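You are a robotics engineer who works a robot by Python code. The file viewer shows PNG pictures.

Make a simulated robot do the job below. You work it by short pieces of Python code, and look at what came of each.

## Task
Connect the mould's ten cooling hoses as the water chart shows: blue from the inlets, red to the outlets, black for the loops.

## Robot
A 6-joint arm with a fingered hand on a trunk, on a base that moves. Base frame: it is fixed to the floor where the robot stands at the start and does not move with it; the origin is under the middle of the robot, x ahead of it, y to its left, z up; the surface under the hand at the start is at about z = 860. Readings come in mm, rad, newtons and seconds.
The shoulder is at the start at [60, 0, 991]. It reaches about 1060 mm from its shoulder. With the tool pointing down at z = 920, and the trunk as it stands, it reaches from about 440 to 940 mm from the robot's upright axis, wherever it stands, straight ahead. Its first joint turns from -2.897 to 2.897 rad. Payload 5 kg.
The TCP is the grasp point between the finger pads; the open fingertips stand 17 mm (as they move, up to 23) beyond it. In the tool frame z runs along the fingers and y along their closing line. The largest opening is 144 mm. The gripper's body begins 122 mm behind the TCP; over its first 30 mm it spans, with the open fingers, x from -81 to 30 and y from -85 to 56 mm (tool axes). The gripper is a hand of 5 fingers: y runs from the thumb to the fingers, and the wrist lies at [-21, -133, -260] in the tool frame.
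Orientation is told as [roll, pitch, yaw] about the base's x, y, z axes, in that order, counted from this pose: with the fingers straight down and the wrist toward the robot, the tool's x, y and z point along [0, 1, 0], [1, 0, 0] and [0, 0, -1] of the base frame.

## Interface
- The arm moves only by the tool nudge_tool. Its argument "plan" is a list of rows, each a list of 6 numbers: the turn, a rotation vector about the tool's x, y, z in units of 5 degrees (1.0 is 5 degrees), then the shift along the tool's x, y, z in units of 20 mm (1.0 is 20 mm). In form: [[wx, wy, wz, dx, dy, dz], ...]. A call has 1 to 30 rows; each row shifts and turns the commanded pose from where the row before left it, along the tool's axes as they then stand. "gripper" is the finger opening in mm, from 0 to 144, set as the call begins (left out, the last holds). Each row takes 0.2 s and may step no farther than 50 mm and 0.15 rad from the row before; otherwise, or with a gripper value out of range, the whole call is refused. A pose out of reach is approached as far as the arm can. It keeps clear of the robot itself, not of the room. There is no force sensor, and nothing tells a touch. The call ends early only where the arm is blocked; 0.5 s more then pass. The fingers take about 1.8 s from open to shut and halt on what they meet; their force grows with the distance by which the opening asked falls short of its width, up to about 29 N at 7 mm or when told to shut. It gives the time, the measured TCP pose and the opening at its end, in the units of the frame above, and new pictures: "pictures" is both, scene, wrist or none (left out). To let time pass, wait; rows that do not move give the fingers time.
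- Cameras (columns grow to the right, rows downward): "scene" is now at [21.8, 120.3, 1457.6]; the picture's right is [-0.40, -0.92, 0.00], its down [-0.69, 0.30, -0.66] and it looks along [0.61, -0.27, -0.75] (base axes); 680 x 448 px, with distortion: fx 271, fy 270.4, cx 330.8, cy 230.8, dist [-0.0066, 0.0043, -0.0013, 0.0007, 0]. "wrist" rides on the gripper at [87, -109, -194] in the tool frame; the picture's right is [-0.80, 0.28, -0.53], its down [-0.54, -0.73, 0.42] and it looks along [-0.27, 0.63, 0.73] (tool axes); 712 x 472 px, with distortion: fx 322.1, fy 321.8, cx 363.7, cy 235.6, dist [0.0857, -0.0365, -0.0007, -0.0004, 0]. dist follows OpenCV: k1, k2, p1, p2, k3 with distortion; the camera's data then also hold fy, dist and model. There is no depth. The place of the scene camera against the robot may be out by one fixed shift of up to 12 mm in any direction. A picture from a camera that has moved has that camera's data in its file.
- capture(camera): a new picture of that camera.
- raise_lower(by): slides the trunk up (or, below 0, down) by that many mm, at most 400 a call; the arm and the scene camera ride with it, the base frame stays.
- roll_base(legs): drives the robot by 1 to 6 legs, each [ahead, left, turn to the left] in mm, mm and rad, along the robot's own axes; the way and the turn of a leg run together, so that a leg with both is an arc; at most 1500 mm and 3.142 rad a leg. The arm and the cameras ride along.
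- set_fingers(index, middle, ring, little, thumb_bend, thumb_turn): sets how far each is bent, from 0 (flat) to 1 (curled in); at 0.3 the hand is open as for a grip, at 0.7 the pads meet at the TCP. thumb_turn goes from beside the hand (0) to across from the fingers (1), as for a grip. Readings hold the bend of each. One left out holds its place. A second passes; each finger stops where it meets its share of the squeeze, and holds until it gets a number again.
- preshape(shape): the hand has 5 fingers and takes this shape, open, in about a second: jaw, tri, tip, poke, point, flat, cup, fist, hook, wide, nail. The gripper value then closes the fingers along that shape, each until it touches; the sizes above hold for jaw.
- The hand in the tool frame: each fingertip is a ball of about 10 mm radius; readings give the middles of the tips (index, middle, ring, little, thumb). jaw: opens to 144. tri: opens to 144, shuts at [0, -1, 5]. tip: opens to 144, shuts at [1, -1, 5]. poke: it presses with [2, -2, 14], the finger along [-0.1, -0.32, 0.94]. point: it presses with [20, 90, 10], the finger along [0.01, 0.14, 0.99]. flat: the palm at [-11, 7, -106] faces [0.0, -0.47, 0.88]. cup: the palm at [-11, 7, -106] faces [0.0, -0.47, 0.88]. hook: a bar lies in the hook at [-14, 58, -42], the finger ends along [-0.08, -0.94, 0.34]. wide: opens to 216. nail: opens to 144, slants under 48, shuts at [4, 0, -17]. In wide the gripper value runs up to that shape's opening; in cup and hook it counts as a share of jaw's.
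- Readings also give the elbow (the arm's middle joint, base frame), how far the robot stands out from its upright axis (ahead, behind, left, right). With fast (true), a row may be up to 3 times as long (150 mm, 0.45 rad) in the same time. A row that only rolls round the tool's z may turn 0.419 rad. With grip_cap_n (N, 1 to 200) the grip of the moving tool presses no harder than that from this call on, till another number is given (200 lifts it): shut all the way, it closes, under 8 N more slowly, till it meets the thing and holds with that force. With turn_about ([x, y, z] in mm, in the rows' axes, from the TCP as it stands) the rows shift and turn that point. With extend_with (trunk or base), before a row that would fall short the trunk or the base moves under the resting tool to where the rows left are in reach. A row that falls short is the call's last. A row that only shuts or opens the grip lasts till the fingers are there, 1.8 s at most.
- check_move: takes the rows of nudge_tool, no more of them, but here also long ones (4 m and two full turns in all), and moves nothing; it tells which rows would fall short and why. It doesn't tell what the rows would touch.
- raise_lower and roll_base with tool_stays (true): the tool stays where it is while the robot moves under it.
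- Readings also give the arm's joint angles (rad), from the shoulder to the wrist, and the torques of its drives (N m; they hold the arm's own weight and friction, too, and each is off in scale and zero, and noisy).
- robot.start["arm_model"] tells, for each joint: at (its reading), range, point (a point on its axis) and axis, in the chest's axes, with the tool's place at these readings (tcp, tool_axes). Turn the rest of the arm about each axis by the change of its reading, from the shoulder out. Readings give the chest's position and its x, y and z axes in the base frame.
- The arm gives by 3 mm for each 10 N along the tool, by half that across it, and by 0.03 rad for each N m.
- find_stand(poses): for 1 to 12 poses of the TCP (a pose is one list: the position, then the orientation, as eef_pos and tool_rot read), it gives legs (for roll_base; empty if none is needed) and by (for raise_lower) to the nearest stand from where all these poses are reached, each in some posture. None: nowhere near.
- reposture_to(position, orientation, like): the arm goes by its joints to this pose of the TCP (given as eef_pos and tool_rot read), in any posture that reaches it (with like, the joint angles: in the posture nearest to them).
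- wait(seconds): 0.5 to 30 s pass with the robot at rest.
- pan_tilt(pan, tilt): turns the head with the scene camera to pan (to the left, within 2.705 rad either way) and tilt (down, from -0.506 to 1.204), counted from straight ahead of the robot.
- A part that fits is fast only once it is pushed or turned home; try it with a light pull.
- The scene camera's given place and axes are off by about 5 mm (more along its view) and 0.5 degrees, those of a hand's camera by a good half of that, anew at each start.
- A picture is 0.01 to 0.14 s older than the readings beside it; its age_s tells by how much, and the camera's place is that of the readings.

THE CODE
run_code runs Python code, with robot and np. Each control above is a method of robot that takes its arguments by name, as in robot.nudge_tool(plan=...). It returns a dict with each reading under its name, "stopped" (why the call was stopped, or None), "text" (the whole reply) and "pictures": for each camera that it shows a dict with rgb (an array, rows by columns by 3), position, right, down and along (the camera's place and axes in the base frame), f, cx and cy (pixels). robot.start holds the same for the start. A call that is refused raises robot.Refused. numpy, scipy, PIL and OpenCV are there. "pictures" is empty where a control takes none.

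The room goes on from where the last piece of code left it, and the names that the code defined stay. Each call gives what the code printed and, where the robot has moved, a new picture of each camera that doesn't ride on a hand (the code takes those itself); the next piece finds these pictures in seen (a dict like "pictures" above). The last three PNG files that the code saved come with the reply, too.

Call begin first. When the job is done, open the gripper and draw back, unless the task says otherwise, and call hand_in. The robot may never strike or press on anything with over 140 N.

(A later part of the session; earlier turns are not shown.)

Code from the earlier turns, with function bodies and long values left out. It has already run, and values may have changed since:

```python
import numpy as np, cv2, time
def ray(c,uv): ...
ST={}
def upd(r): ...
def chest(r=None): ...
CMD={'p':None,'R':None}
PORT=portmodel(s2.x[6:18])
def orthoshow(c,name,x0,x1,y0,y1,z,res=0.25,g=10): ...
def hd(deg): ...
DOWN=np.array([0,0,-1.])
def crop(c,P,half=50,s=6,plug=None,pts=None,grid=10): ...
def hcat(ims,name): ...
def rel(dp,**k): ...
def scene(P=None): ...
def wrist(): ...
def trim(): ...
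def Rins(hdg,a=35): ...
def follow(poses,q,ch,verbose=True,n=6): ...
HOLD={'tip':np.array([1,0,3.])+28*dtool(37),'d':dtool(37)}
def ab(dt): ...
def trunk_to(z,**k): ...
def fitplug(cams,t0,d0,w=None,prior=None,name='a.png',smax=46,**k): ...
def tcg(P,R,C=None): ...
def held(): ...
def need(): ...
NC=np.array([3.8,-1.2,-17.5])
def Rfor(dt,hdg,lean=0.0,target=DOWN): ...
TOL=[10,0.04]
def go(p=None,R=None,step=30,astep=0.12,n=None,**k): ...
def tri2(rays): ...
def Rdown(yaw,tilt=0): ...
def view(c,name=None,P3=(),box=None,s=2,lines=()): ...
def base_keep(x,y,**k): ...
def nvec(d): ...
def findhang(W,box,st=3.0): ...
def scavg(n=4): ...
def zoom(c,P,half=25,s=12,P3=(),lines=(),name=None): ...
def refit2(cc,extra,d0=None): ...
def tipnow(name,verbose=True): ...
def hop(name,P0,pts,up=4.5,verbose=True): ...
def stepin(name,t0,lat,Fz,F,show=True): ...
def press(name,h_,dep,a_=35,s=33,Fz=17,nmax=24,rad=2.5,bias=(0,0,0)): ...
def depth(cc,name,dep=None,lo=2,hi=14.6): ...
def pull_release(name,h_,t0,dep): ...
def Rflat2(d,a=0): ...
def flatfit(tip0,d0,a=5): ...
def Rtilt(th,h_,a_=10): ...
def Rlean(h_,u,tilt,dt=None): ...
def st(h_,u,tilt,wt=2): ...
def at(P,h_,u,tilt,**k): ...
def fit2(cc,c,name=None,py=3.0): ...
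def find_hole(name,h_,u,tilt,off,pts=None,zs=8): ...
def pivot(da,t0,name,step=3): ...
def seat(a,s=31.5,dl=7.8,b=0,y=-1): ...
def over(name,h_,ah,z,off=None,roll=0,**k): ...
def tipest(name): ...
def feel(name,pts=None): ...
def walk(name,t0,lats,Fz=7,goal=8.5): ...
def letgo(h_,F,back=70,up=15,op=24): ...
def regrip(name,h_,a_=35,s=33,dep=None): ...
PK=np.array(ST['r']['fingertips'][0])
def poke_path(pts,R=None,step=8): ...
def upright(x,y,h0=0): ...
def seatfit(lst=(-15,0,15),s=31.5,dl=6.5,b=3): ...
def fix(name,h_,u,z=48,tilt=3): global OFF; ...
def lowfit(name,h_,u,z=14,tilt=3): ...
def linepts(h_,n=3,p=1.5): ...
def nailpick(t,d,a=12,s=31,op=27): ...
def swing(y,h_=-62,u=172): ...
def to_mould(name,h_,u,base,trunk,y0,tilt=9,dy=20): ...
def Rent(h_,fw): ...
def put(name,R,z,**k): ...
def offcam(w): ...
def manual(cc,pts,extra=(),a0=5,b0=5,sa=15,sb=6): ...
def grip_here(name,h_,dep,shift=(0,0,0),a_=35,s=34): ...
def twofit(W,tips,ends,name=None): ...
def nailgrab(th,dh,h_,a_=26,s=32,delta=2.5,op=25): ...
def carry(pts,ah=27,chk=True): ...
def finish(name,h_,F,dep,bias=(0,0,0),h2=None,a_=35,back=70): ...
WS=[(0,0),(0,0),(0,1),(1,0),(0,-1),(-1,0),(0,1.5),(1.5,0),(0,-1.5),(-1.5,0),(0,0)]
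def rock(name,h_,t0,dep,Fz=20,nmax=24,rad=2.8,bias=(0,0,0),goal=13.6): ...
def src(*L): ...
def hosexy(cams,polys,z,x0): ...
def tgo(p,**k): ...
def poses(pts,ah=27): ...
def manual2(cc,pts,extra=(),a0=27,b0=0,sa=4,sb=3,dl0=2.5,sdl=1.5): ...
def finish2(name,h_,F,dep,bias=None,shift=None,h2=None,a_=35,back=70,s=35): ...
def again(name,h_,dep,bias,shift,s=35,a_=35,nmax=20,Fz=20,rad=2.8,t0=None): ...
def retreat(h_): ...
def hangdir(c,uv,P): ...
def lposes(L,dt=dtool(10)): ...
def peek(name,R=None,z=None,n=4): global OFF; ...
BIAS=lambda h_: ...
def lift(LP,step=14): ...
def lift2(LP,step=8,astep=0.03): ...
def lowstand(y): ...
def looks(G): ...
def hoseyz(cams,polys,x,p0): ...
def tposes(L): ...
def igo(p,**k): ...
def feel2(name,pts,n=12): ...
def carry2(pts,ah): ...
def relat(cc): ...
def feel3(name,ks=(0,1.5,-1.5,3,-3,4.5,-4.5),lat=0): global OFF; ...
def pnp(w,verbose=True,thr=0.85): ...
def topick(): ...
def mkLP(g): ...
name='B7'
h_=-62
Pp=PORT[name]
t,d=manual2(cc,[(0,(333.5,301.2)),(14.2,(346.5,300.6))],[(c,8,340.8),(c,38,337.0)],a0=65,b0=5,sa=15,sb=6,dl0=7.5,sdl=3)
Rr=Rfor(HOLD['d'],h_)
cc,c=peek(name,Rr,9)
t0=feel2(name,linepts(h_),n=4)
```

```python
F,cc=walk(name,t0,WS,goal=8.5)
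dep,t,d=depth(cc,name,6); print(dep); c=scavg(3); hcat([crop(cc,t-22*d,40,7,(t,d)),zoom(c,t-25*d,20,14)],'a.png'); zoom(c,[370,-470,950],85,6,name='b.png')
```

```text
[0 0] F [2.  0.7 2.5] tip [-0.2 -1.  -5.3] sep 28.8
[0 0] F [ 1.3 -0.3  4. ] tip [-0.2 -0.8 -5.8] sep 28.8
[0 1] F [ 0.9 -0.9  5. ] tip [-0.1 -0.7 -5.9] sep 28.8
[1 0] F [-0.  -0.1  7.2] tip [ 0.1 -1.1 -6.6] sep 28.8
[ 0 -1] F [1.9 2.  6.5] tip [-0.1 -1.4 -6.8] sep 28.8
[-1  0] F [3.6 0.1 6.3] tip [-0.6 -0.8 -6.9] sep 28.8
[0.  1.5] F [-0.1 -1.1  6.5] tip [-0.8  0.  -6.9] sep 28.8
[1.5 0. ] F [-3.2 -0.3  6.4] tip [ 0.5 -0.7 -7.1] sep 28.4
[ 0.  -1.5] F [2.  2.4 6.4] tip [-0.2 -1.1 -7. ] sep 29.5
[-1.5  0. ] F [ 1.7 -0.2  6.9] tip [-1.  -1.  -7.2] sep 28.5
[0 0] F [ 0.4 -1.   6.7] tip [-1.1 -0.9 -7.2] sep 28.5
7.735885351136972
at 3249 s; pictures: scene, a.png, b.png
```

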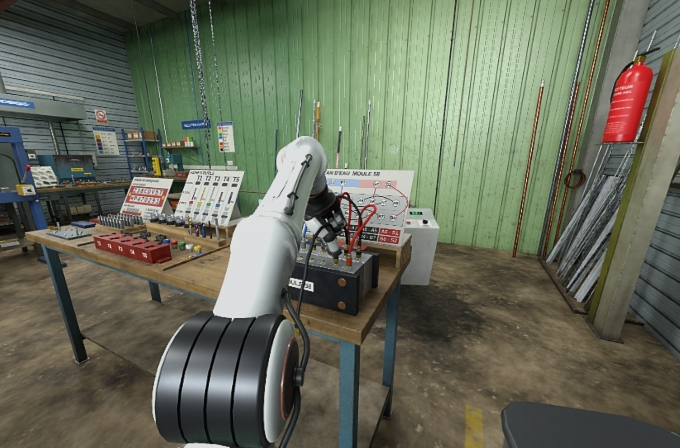

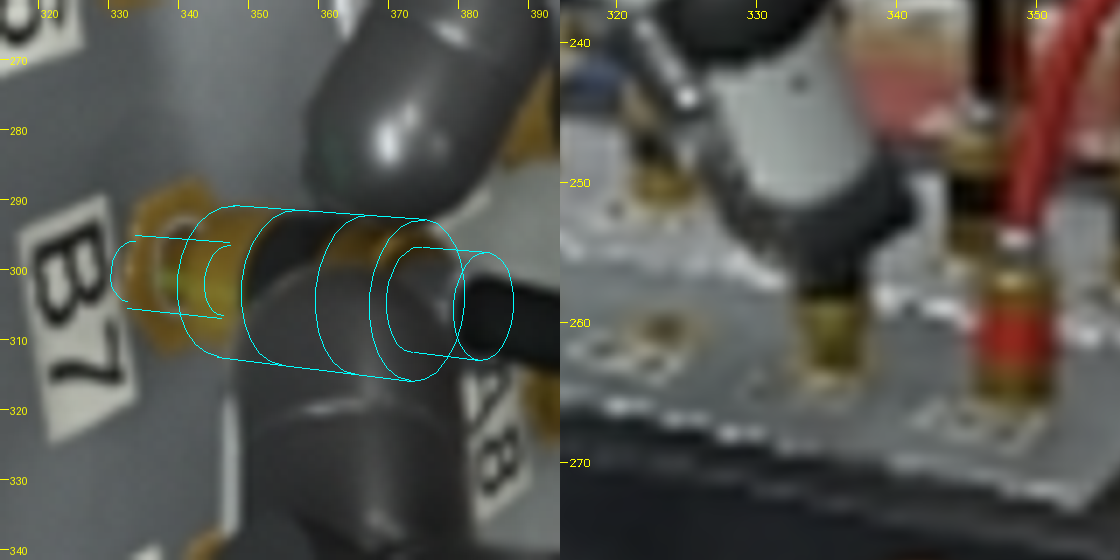

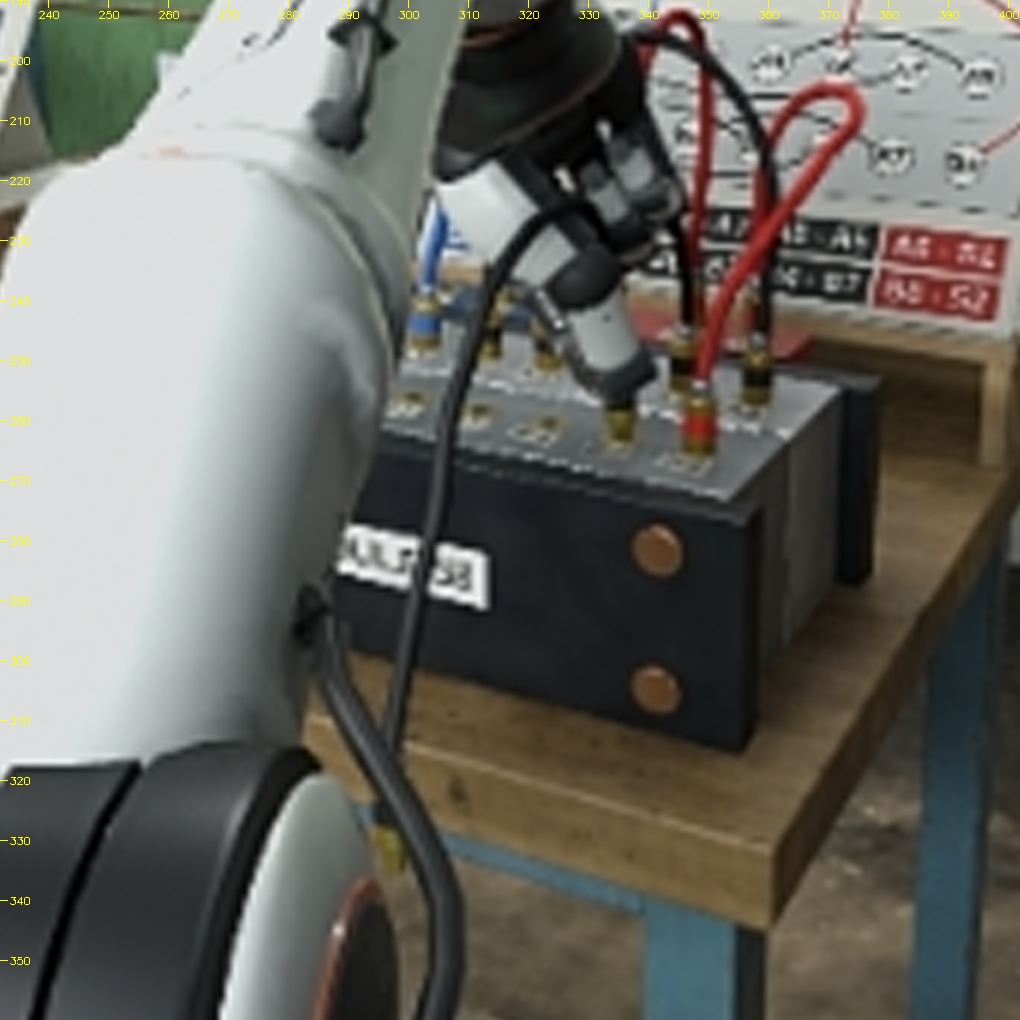

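```python
rel([0,0,max(F[2],0)*0.5]); go(gripper=26,grip_cap_n=200); TOL[:]=[10,0.04]
g=CMD['p']+CMD['R']@NC; print(g-Pp)
Rr=Rins(h_,28); go(tcg(Pp+[0,0,32]-8*hd(h_),Rr,NC),Rr,step=4,astep=0.04)
w=wrist(); cc=pnp(w,False); dep,t,d=depth(cc,name,7); print(dep); c=scavg(2)
hcat([crop(cc,t-22*d,40,6,(t,d)),zoom(c,[370,-490,950],80,3)],'a.png')
```

```text
[-10.193   9.745  35.026]
3.30631377263353
at 3258 s; pictures: scene, a.png
```

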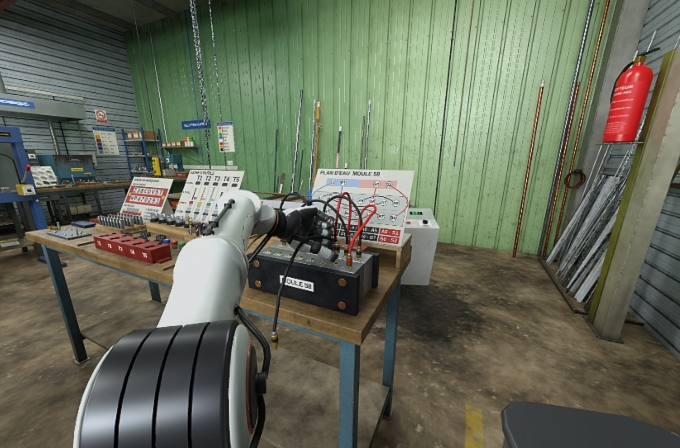

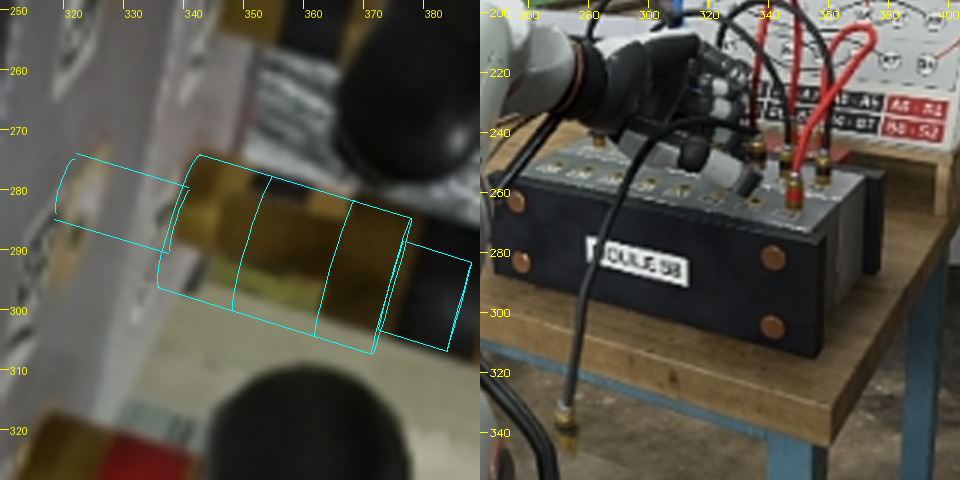

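```python
c=scavg(5); w=wrist(); cc=pnp(w)
hcat([zoom(cc,Pp+[0,0,35],50,6,[Pp,cc['p']+cc['R']@NC]),zoom(c,Pp+[-10,0,45],25,12,[Pp,Pp+[0,0,20],Pp+[0,0,60]])],'a.png'); print(cc['p']+cc['R']@NC-Pp,w['tips'][[0,4]])
```

```text
pnp: too few ['B4']
Traceback (most recent call last):
  File "code349", line 2, in <module>
    hcat([zoom(cc,Pp+[0,0,35],50,6,[Pp,cc['p']+cc['R']@NC]),zoom(c,Pp+[-10,0,45],25,12,[Pp,Pp+[0,0,20],Pp+[0,0,60]])],'a.png'); print(cc['p']+cc['R']@NC-Pp,w['tips'][[0,4]])
                                       ~~^^^^^
TypeError: 'NoneType' object is not subscriptable
at 3262 s; pictures: none, as the robot has not moved
```

```python
cc=offcam(w)
hcat([zoom(cc,Pp+[0,0,35],50,6,[Pp,cc['p']+cc['R']@NC]),zoom(c,Pp+[-10,0,45],25,12,[Pp,Pp+[0,0,20],Pp+[0,0,60]])],'a.png'); print(cc['p']+cc['R']@NC-Pp,w['tips'][[0,4]]); zoom(c,[370,-470,950],85,6,name='b.png')
```

```text
[-5.612  5.818 32.627] [[  3.6  23.4 -15.5]
 [  3.  -24.9 -17.4]]
at 3262 s; pictures: a.png, b.png
```

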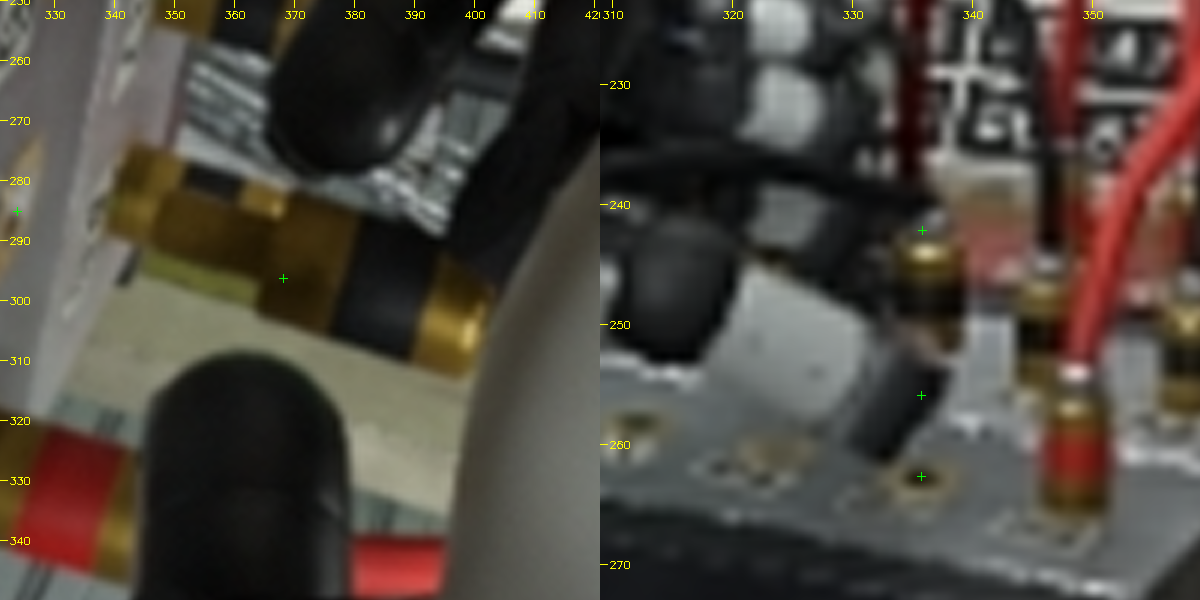

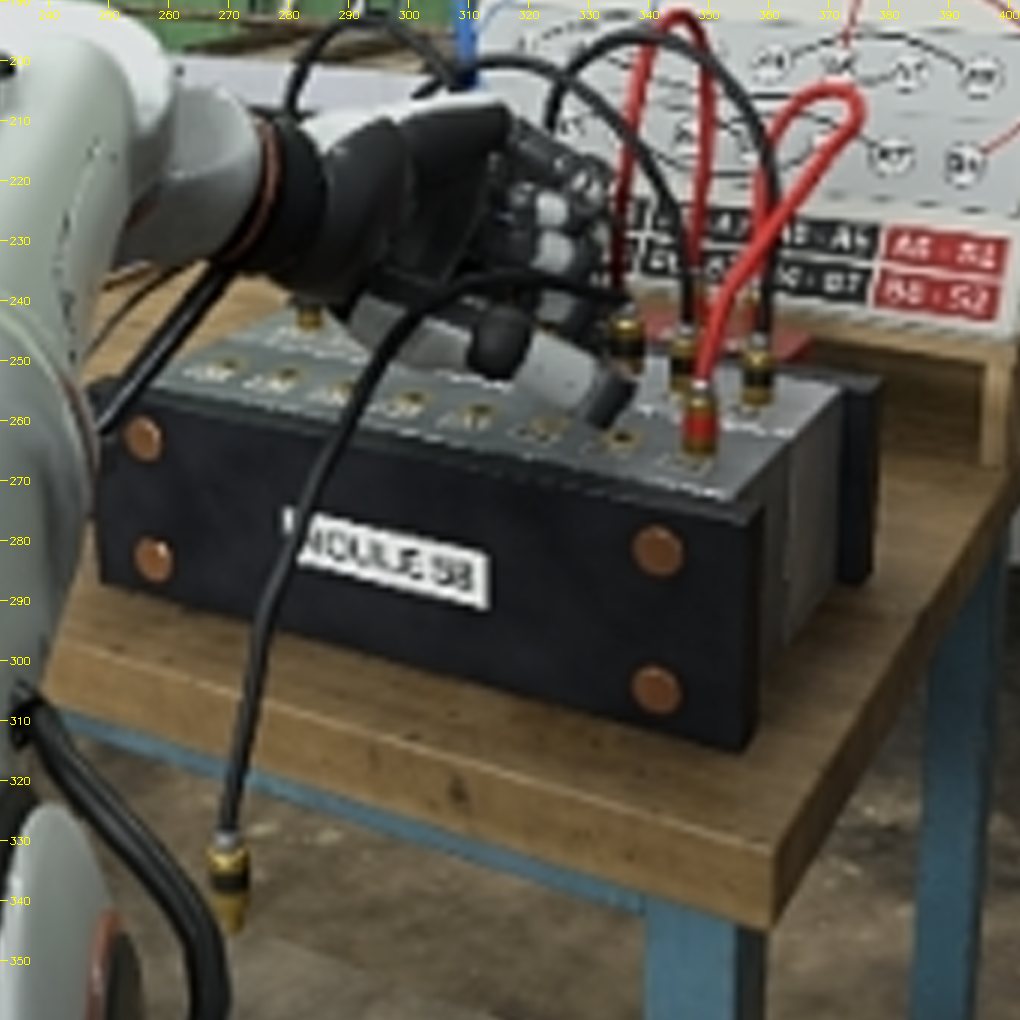

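```python
top,e_=tri2([(cc['position'],ray(cc,(401.5,302.5))),(c['position'],ray(c,(336.4,243.3)))]); print(top-Pp,e_)
def hangrel(cc,c,t0_,d0_=DOWN,name='a.png'):
    t,d=fitplug([cc,c],t0_,d0_,prior=lambda t,d:(d-DOWN)/0.1,name=name)
    tt=cc['R'].T@(t-cc['p']); dt=cc['R'].T@d; s_=(tt-NC)@dt; off=tt-s_*dt-NC
    print('tip-port',(t-Pp).round(1),'a %.1f b %.1f'%ab(dt),'s %.1f'%s_,'delta %.1f'%(off@nvec(dt)),'y %.1f'%(off[1]-1.2)); return t,d
t,d=hangrel(cc,c,top+[0,0,-41])
```

```text
[ 6.105  1.281 55.259] [np.float64(0.5178611613421049), np.float64(0.5178611613421077)]
fit tip [ 399.313 -477.99   984.897] d [-0.253  0.099 -0.962] rms 0.82 sd [0.864 0.564 0.113 0.016 0.024]
tip-port [-24.8  20.8  14.6] a 15.7 b -10.3 s 23.7 delta -18.2 y -6.8
at 3262 s; pictures: a.png
```

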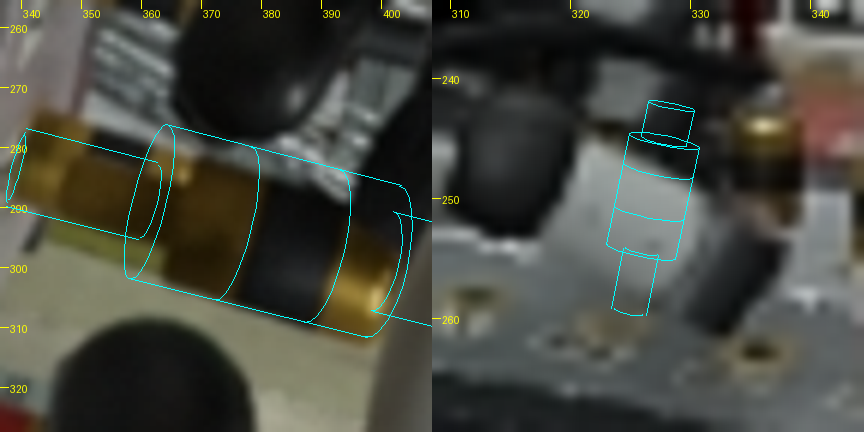

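```python
g=CMD['p']+CMD['R']@NC; ims=[]
Rr=Rins(h_,20); go(tcg(g+[0,0,8],Rr,NC),Rr,step=3,astep=0.02); upd(robot.wait(seconds=1.0))
c=scavg(4); w=wrist(); cc=offcam(w); gp=cc['p']+cc['R']@NC
hcat([zoom(cc,gp,50,6,[gp]),zoom(c,gp+[0,0,5],25,12,[Pp,gp])],'a.png'); print(gp-Pp)
```

```text
[-5.101  5.409 40.084]
at 3265 s; pictures: scene, a.png
```

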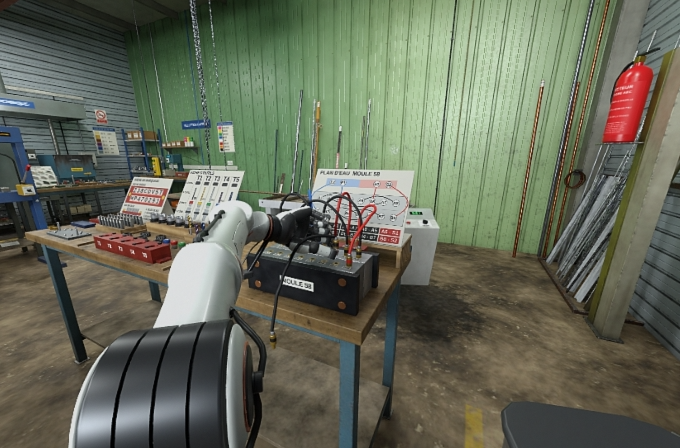

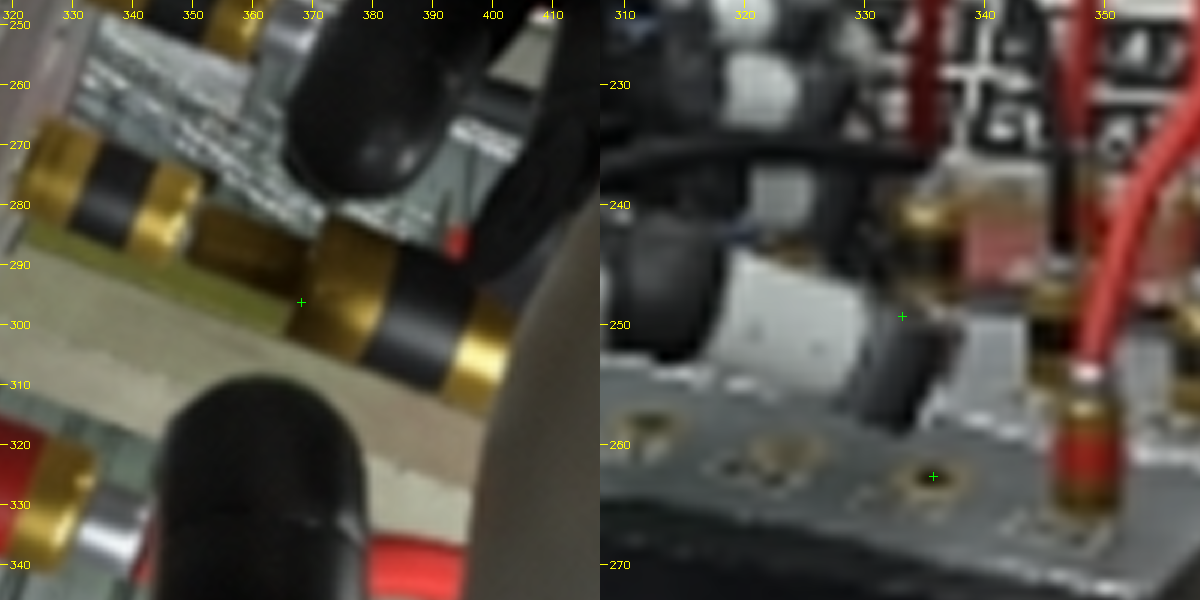

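```python
go(gripper=37); upd(robot.wait(seconds=1.5))
c=scavg(4); w=wrist(); cc=offcam(w); gp=cc['p']+cc['R']@NC
hcat([zoom(cc,gp,50,6,[gp]),zoom(c,gp+[0,0,5],25,12,[Pp,gp])],'a.png'); print(gp-Pp,w['tips'][[0,1,4]])
```

```text
[-5.102  5.451 40.077] [[  2.9  29.2 -15.7]
 [-12.4  -5.5 -67.1]
 [  2.4 -30.3 -17.1]]
at 3272 s; pictures: scene, a.png
```

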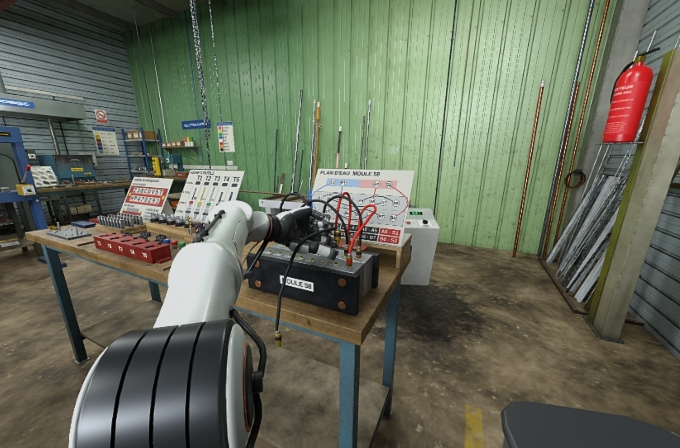

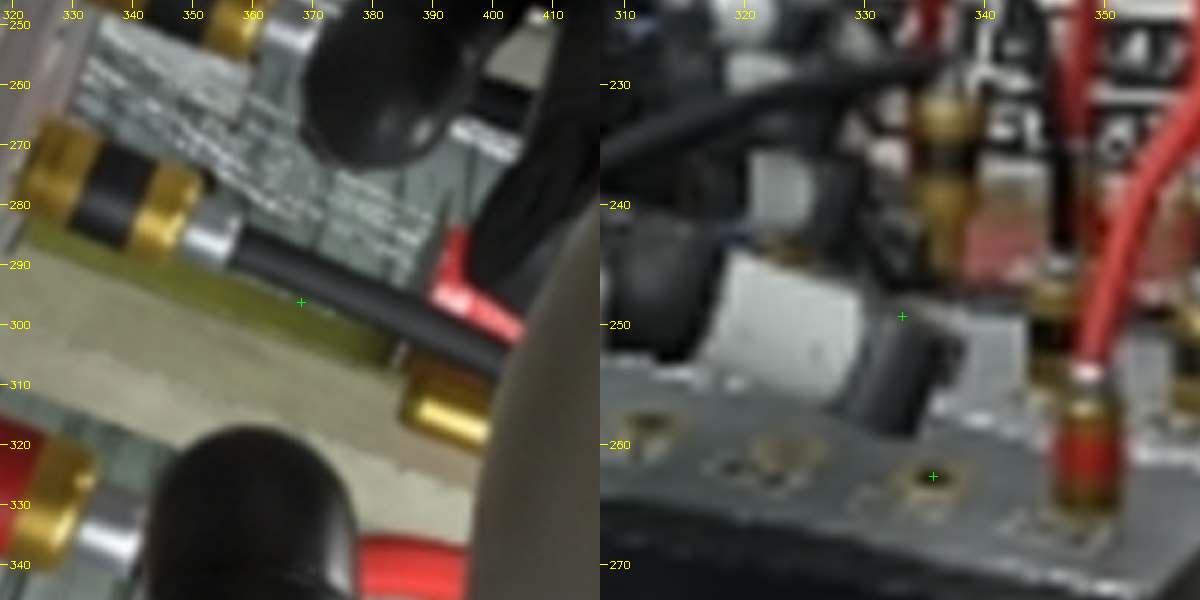

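```python
ims=[]
def sc_(P=None):
    c=scene(P); gp=ST['p']; ims.append(zoom(c,gp+[-70,10,-90],85,2))
trunk_to(900); sc_()
rel([50,0,0],step=5); sc_()
print(ST['p']); hcat(ims,'a.png')
```

```text
[ 478.7 -506.3 1173.3]
at 3281 s; pictures: scene, a.png
```

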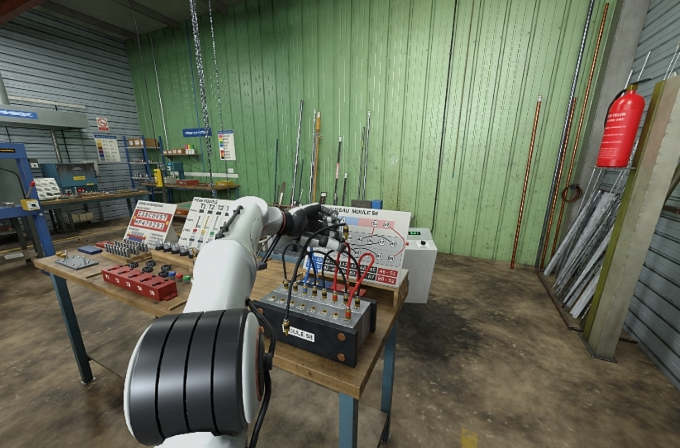

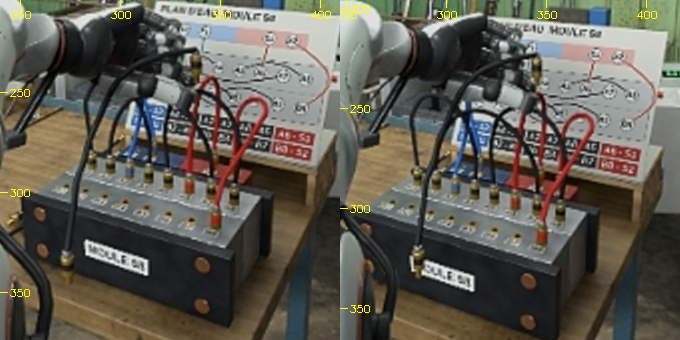

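```python
trunk_to(920); ims=[]
base_keep(-165,-290); sc_(np.array([440,-40,1050.])); print(ST['p'],ST['r']['robot x, y, heading'])
c=scavg(2); zoom(c,[420,-40,1020],120,4,[[x_,-40,869] for x_ in (320,400,500)],name='a.png')
```

```text
[ 482.1  -52.9 1193.1] [-167.4, -285.4, 1.837]
at 3290 s; pictures: scene, a.png
```

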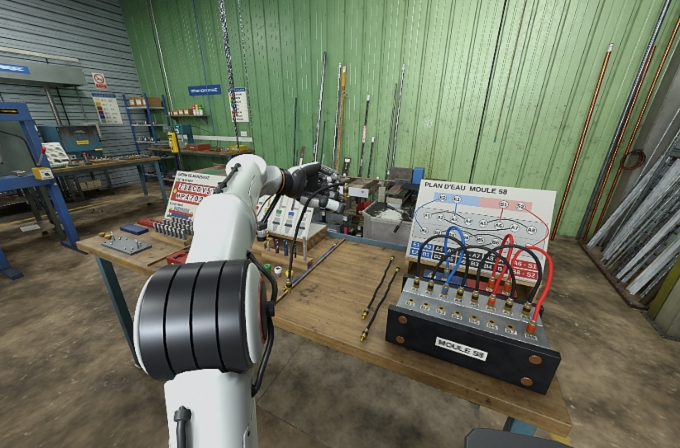

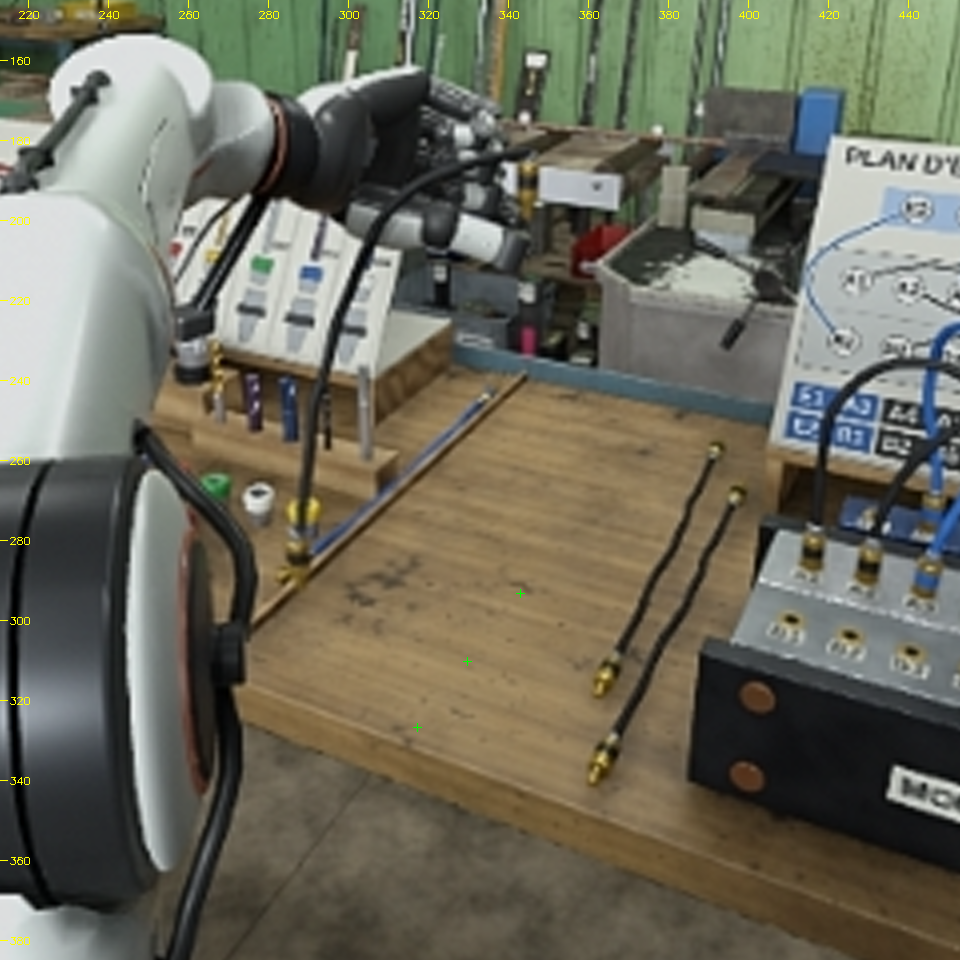

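```python
ims=[]
base_keep(-110,-275); trunk_to(845); print(ST['p']); sc_()
def pgo(P,hh,aa,**k):
    R=Rins(hh,aa); go(tcg(P,R,NC),R,**{'step':8,'astep':0.04,**k})
pgo([535,-35,1085],-62,20); sc_(); pgo([575,-45,1030],-62,24); sc_(); pgo([615,-55,965],-62,32); sc_()
hcat(ims,'a.png')
```

```text
[ 540.4  -43.5 1119.4]
at 3306 s; pictures: scene, a.png
```

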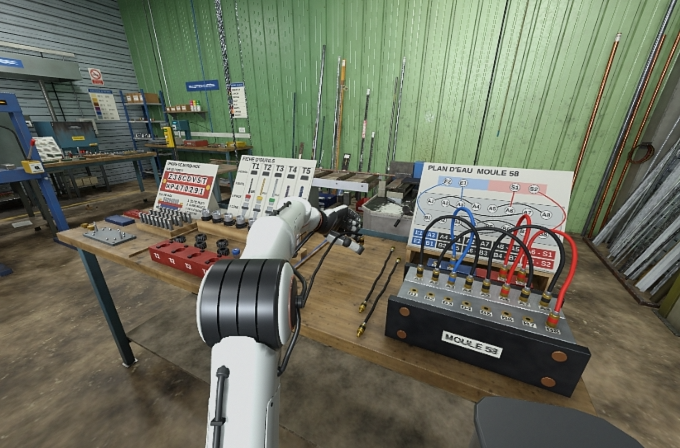

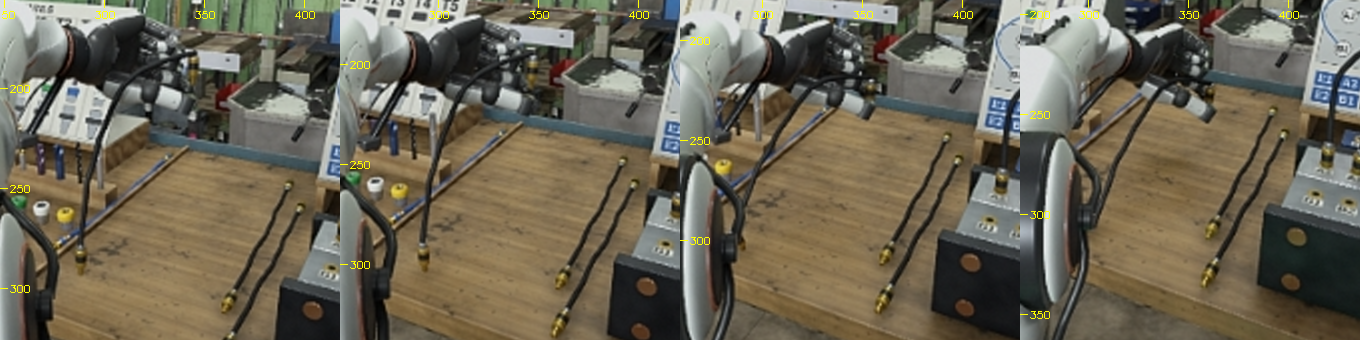

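```python
ims=[]; w=wrist(); view(w,'b.png',s=1.2)
pgo([640,-62,925],-62,50); sc_(); pgo([650,-62,900],-62,75); sc_(); pgo([650,-62,895],-62,92); upd(robot.wait(seconds=1)); sc_()
hcat(ims,'a.png'); w=wrist(); view(w,'c.png',s=1.2)
```

```text
at 3318 s; pictures: scene, b.png, a.png, c.png
```

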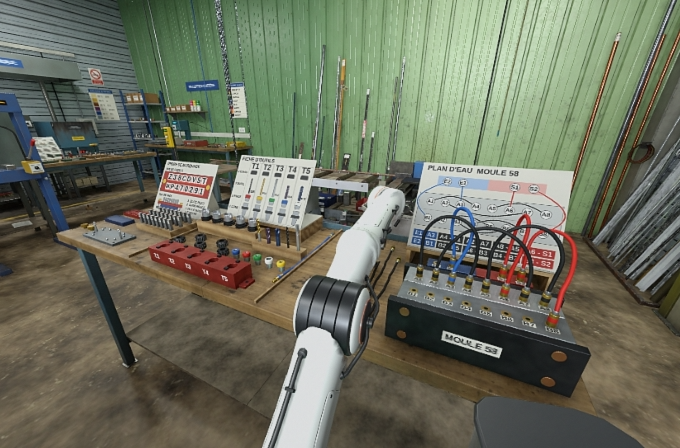

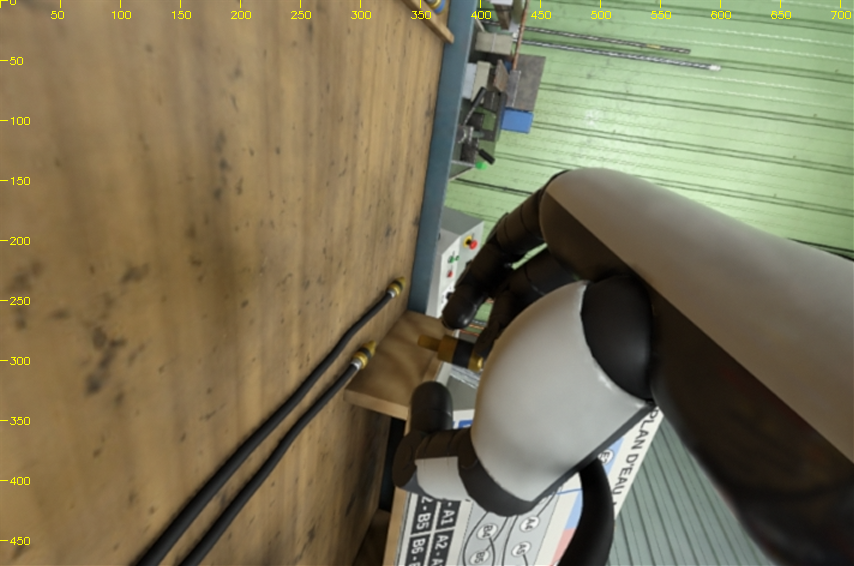

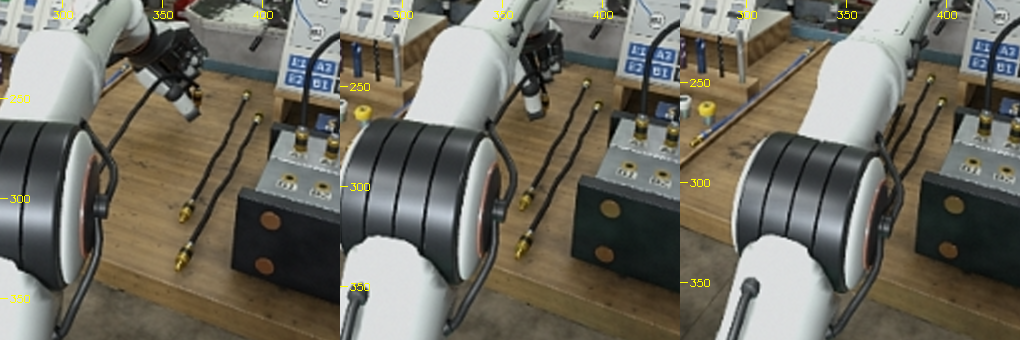

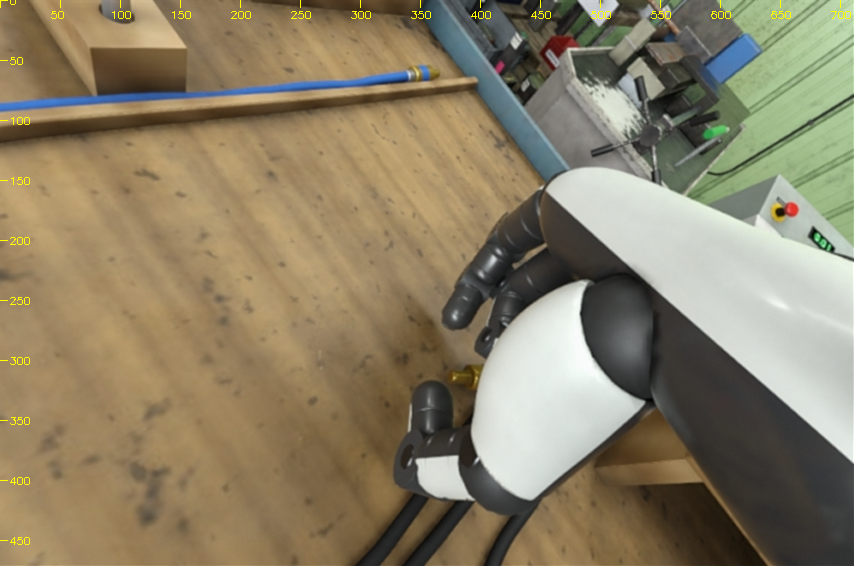

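```python
pgo([625,-5,890],-62,100); upd(robot.wait(seconds=1)); w=wrist(); view(w,'b.png',s=1.2)
pgo([600,10,960],-62,80); w=wrist(); view(w,'c.png',s=1.2)
```

```text
at 3324 s; pictures: scene, b.png, c.png
```

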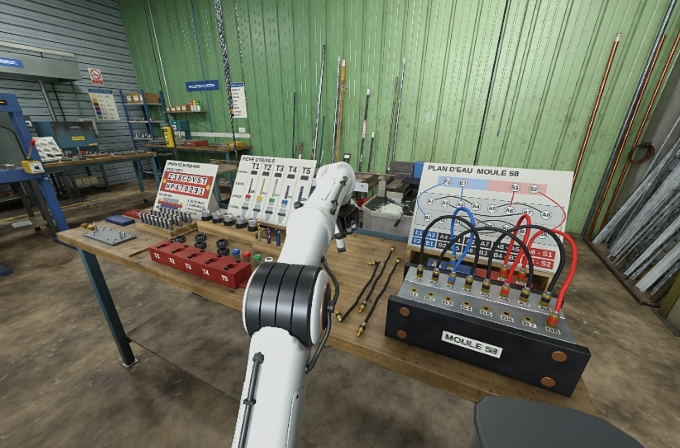

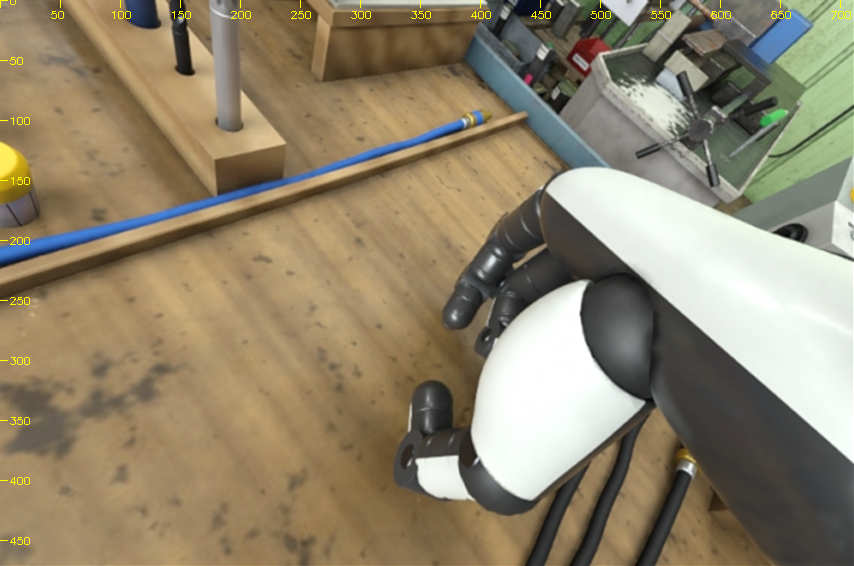

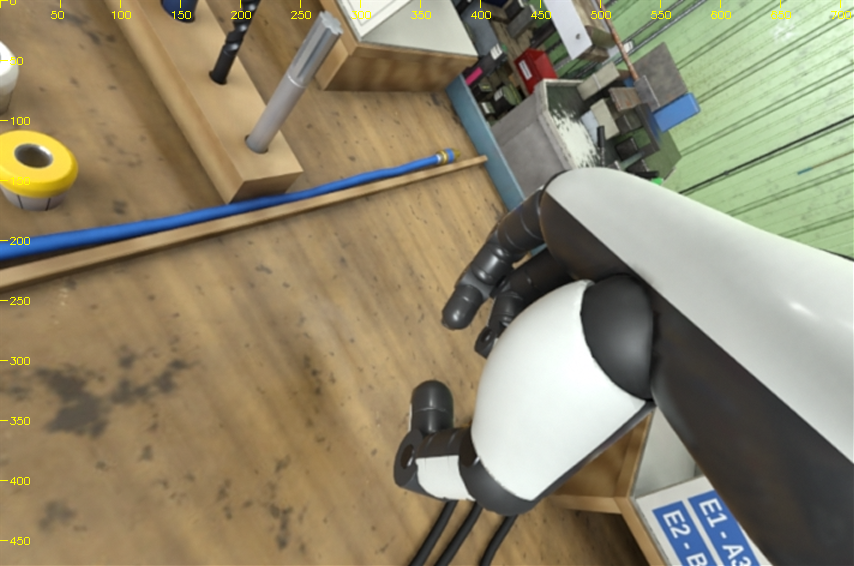

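```python
go([480,-20,1060],Rdown(10,15),step=25,astep=0.1); go(gripper=30); base_keep(-140,-290,tool_stays=True); trunk_to(738,tool_stays=True)
go([360,-70,1050],Rdown(10,15),step=25,astep=0.1); w=wrist(); orthoshow(w,'a.png',270,760,-230,60,869,0.45,20)
```

```text
at 3332 s; pictures: scene, a.png
```

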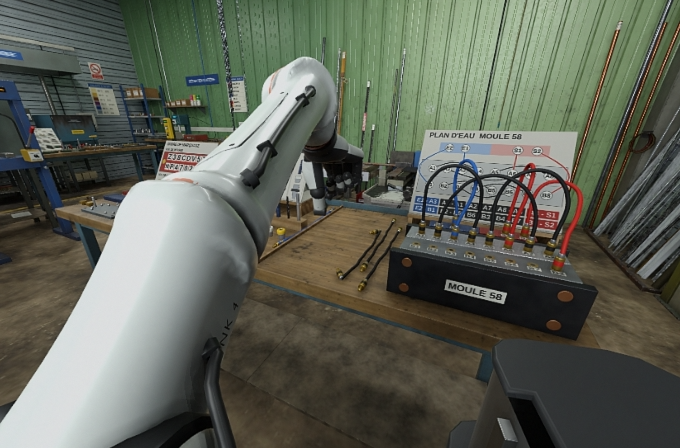

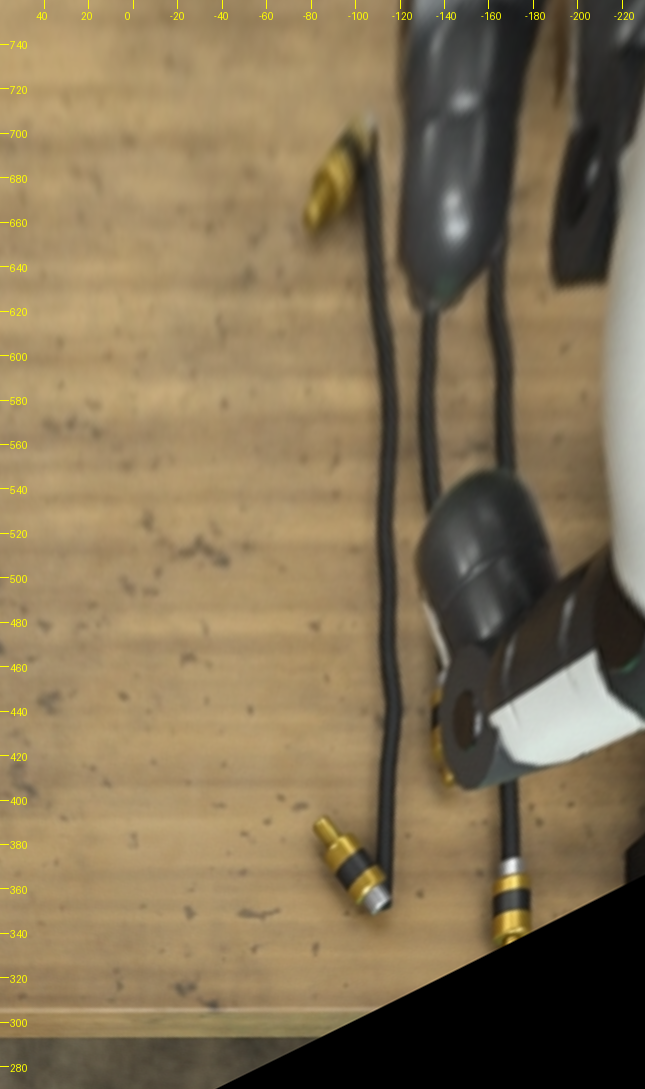

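```python
upd(robot.preshape(shape='poke')); RP=Rdown(80,0)
c0=np.array([354,-111,874.])
go(np.array([398,-99,930])-RP@PK,RP,step=25,astep=0.1); trim()
poke_path([(398,-99,885),(398,-99,874)],step=8)
poke_path([c0+r_*hd(a_) for a_,r_ in ((30,42),(45,40),(60,38),(75,37),(90,36),(105,35),(120,35))],step=6)
poke_path([c0+44*hd(112)+[0,0,3],c0+44*hd(112)+[0,0,60]],step=12)
go([340,-70,1040],Rdown(10,15),step=25,astep=0.1); w=wrist(); orthoshow(w,'a.png',270,520,-200,20,869,0.3,20)
```

```text
trim [-0.113 -1.387  0.74 ] [0.004 0.    0.006]
at 3351 s; pictures: scene, a.png
```

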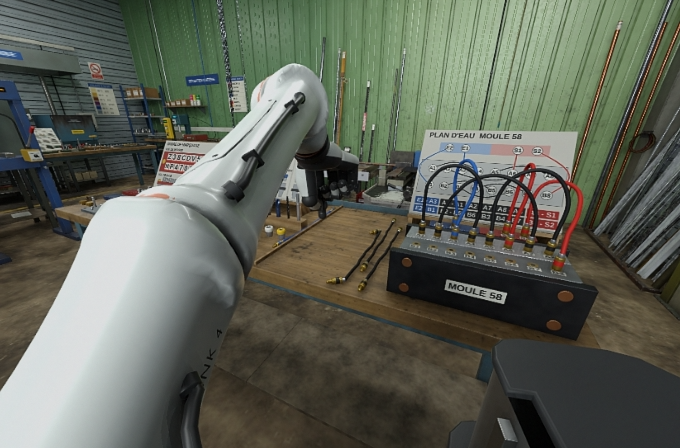

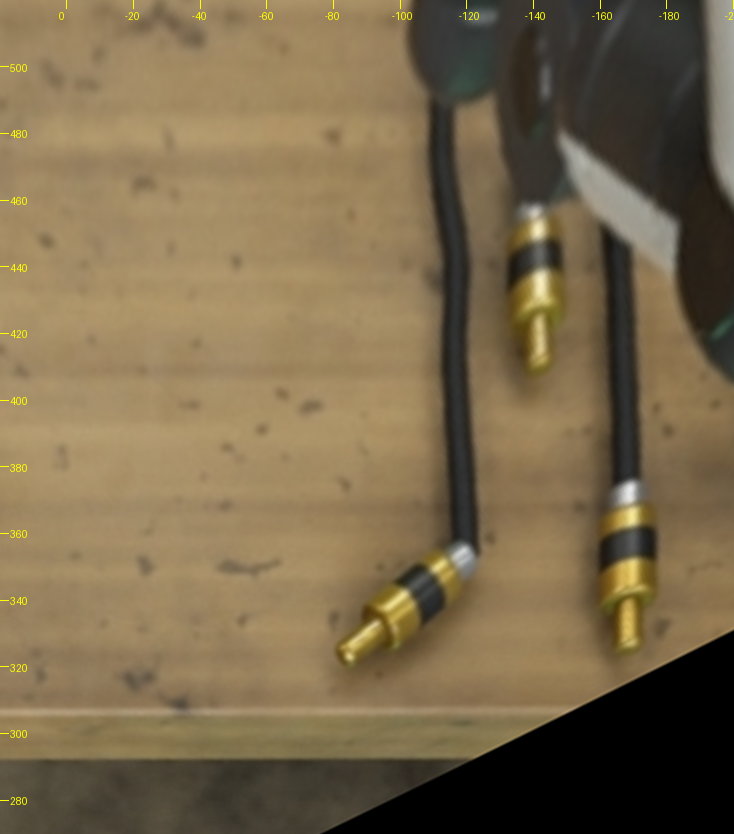

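```python
go(np.array([354,-142,930])-RP@PK,RP,step=25,astep=0.1); trim()
poke_path([(354,-142,885),(354,-142,873.5)],step=8); poke_path([(356,-85,873.5)],step=6); poke_path([(356,-93,877),(356,-93,930)],step=12)
go([340,-50,1040],Rdown(10,15),step=25,astep=0.1); w=wrist(); orthoshow(w,'a.png',270,520,-200,20,869,0.3,20)
```

```text
trim [-0.322  1.467 -1.55 ] [-0.001  0.002 -0.001]
at 3365 s; pictures: scene, a.png
```

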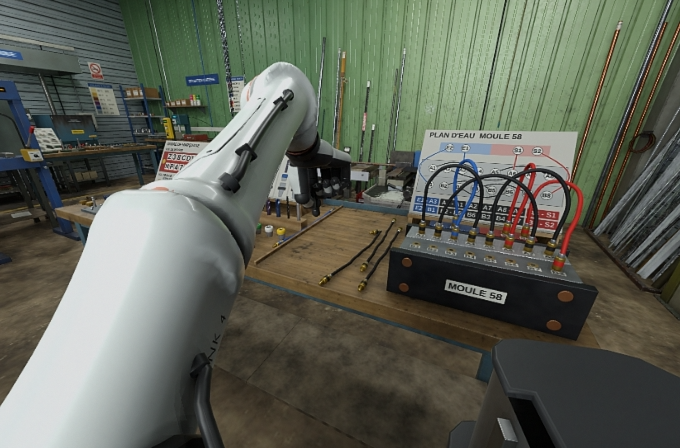

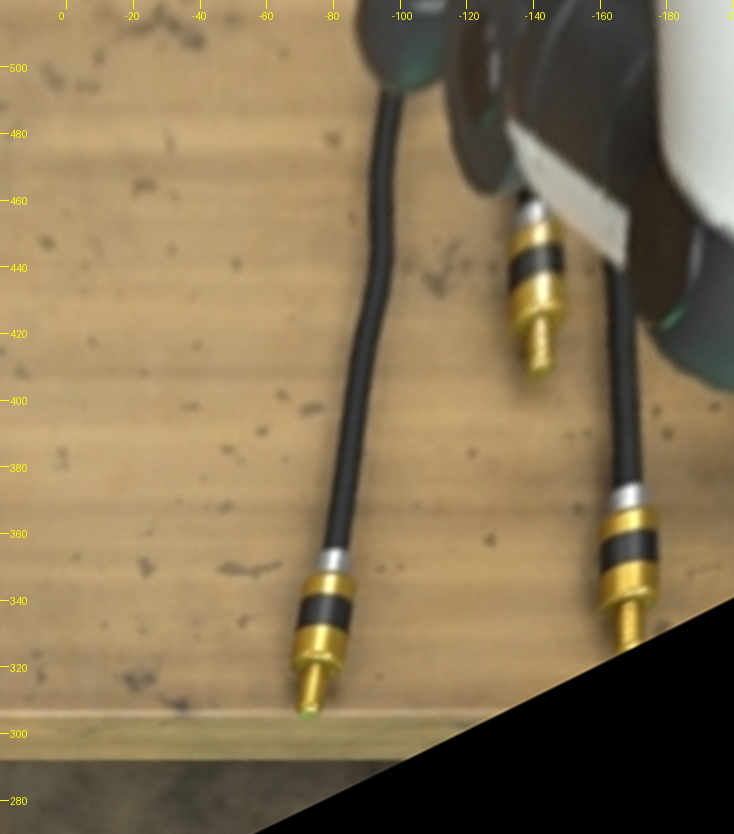

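```python
upd(robot.preshape(shape='nail')); go(gripper=30)
t,d=flatfit([306,-72.5],[-0.987,0.16,0],8); print(t,d)
LP=mkLP(t-31*d); LP[0]=([365,-20,905],90,-18,-18); LP[1]=([395,45,950],86,-12,-25); LP[2]=([415,44,1030],78,14,-28); Rp=Rflat2(d,12)
o=follow([(tcg(t-31*d,Rp,NC),Rp)]+lposes(LP),np.array(ST['r']['joint angles']),chest(),verbose=False); print([round(float(x_[1]),2) for x_ in o],max(x_[3] for x_ in o))
im=nailpick(t,d,s=30)
```

```text
fit tip [306.716 -71.147 868.999] d [-0.983  0.182  0.   ] rms 0.68 sd [0.1   0.174 0.071 0.011 0.002]
[306.716 -71.147 868.999] [-0.983  0.182  0.   ]
[0.38, 0.42, 0.43, 0.48, 0.49, 0.34, 0.22, 0.28, 0.39] 9.655973710865775e-06
trim [-0.303 -1.361  0.476] [-0.004 -0.002  0.003]
stop z 851.5923525620509 F [ 0.354 -0.603  3.702] lag [0.418 0.726 1.9  ] tips [342.224 -50.788 869.658 333.758 -98.662 871.45 ]
sep 33.6
a 8.0 b -1.9 s 30.6 delta 4.5 sep 30.2 tips [  4.7  12.8 -14.7   3.  -17.4 -17.5]
at 3382 s; pictures: scene, a.png, b.png
```

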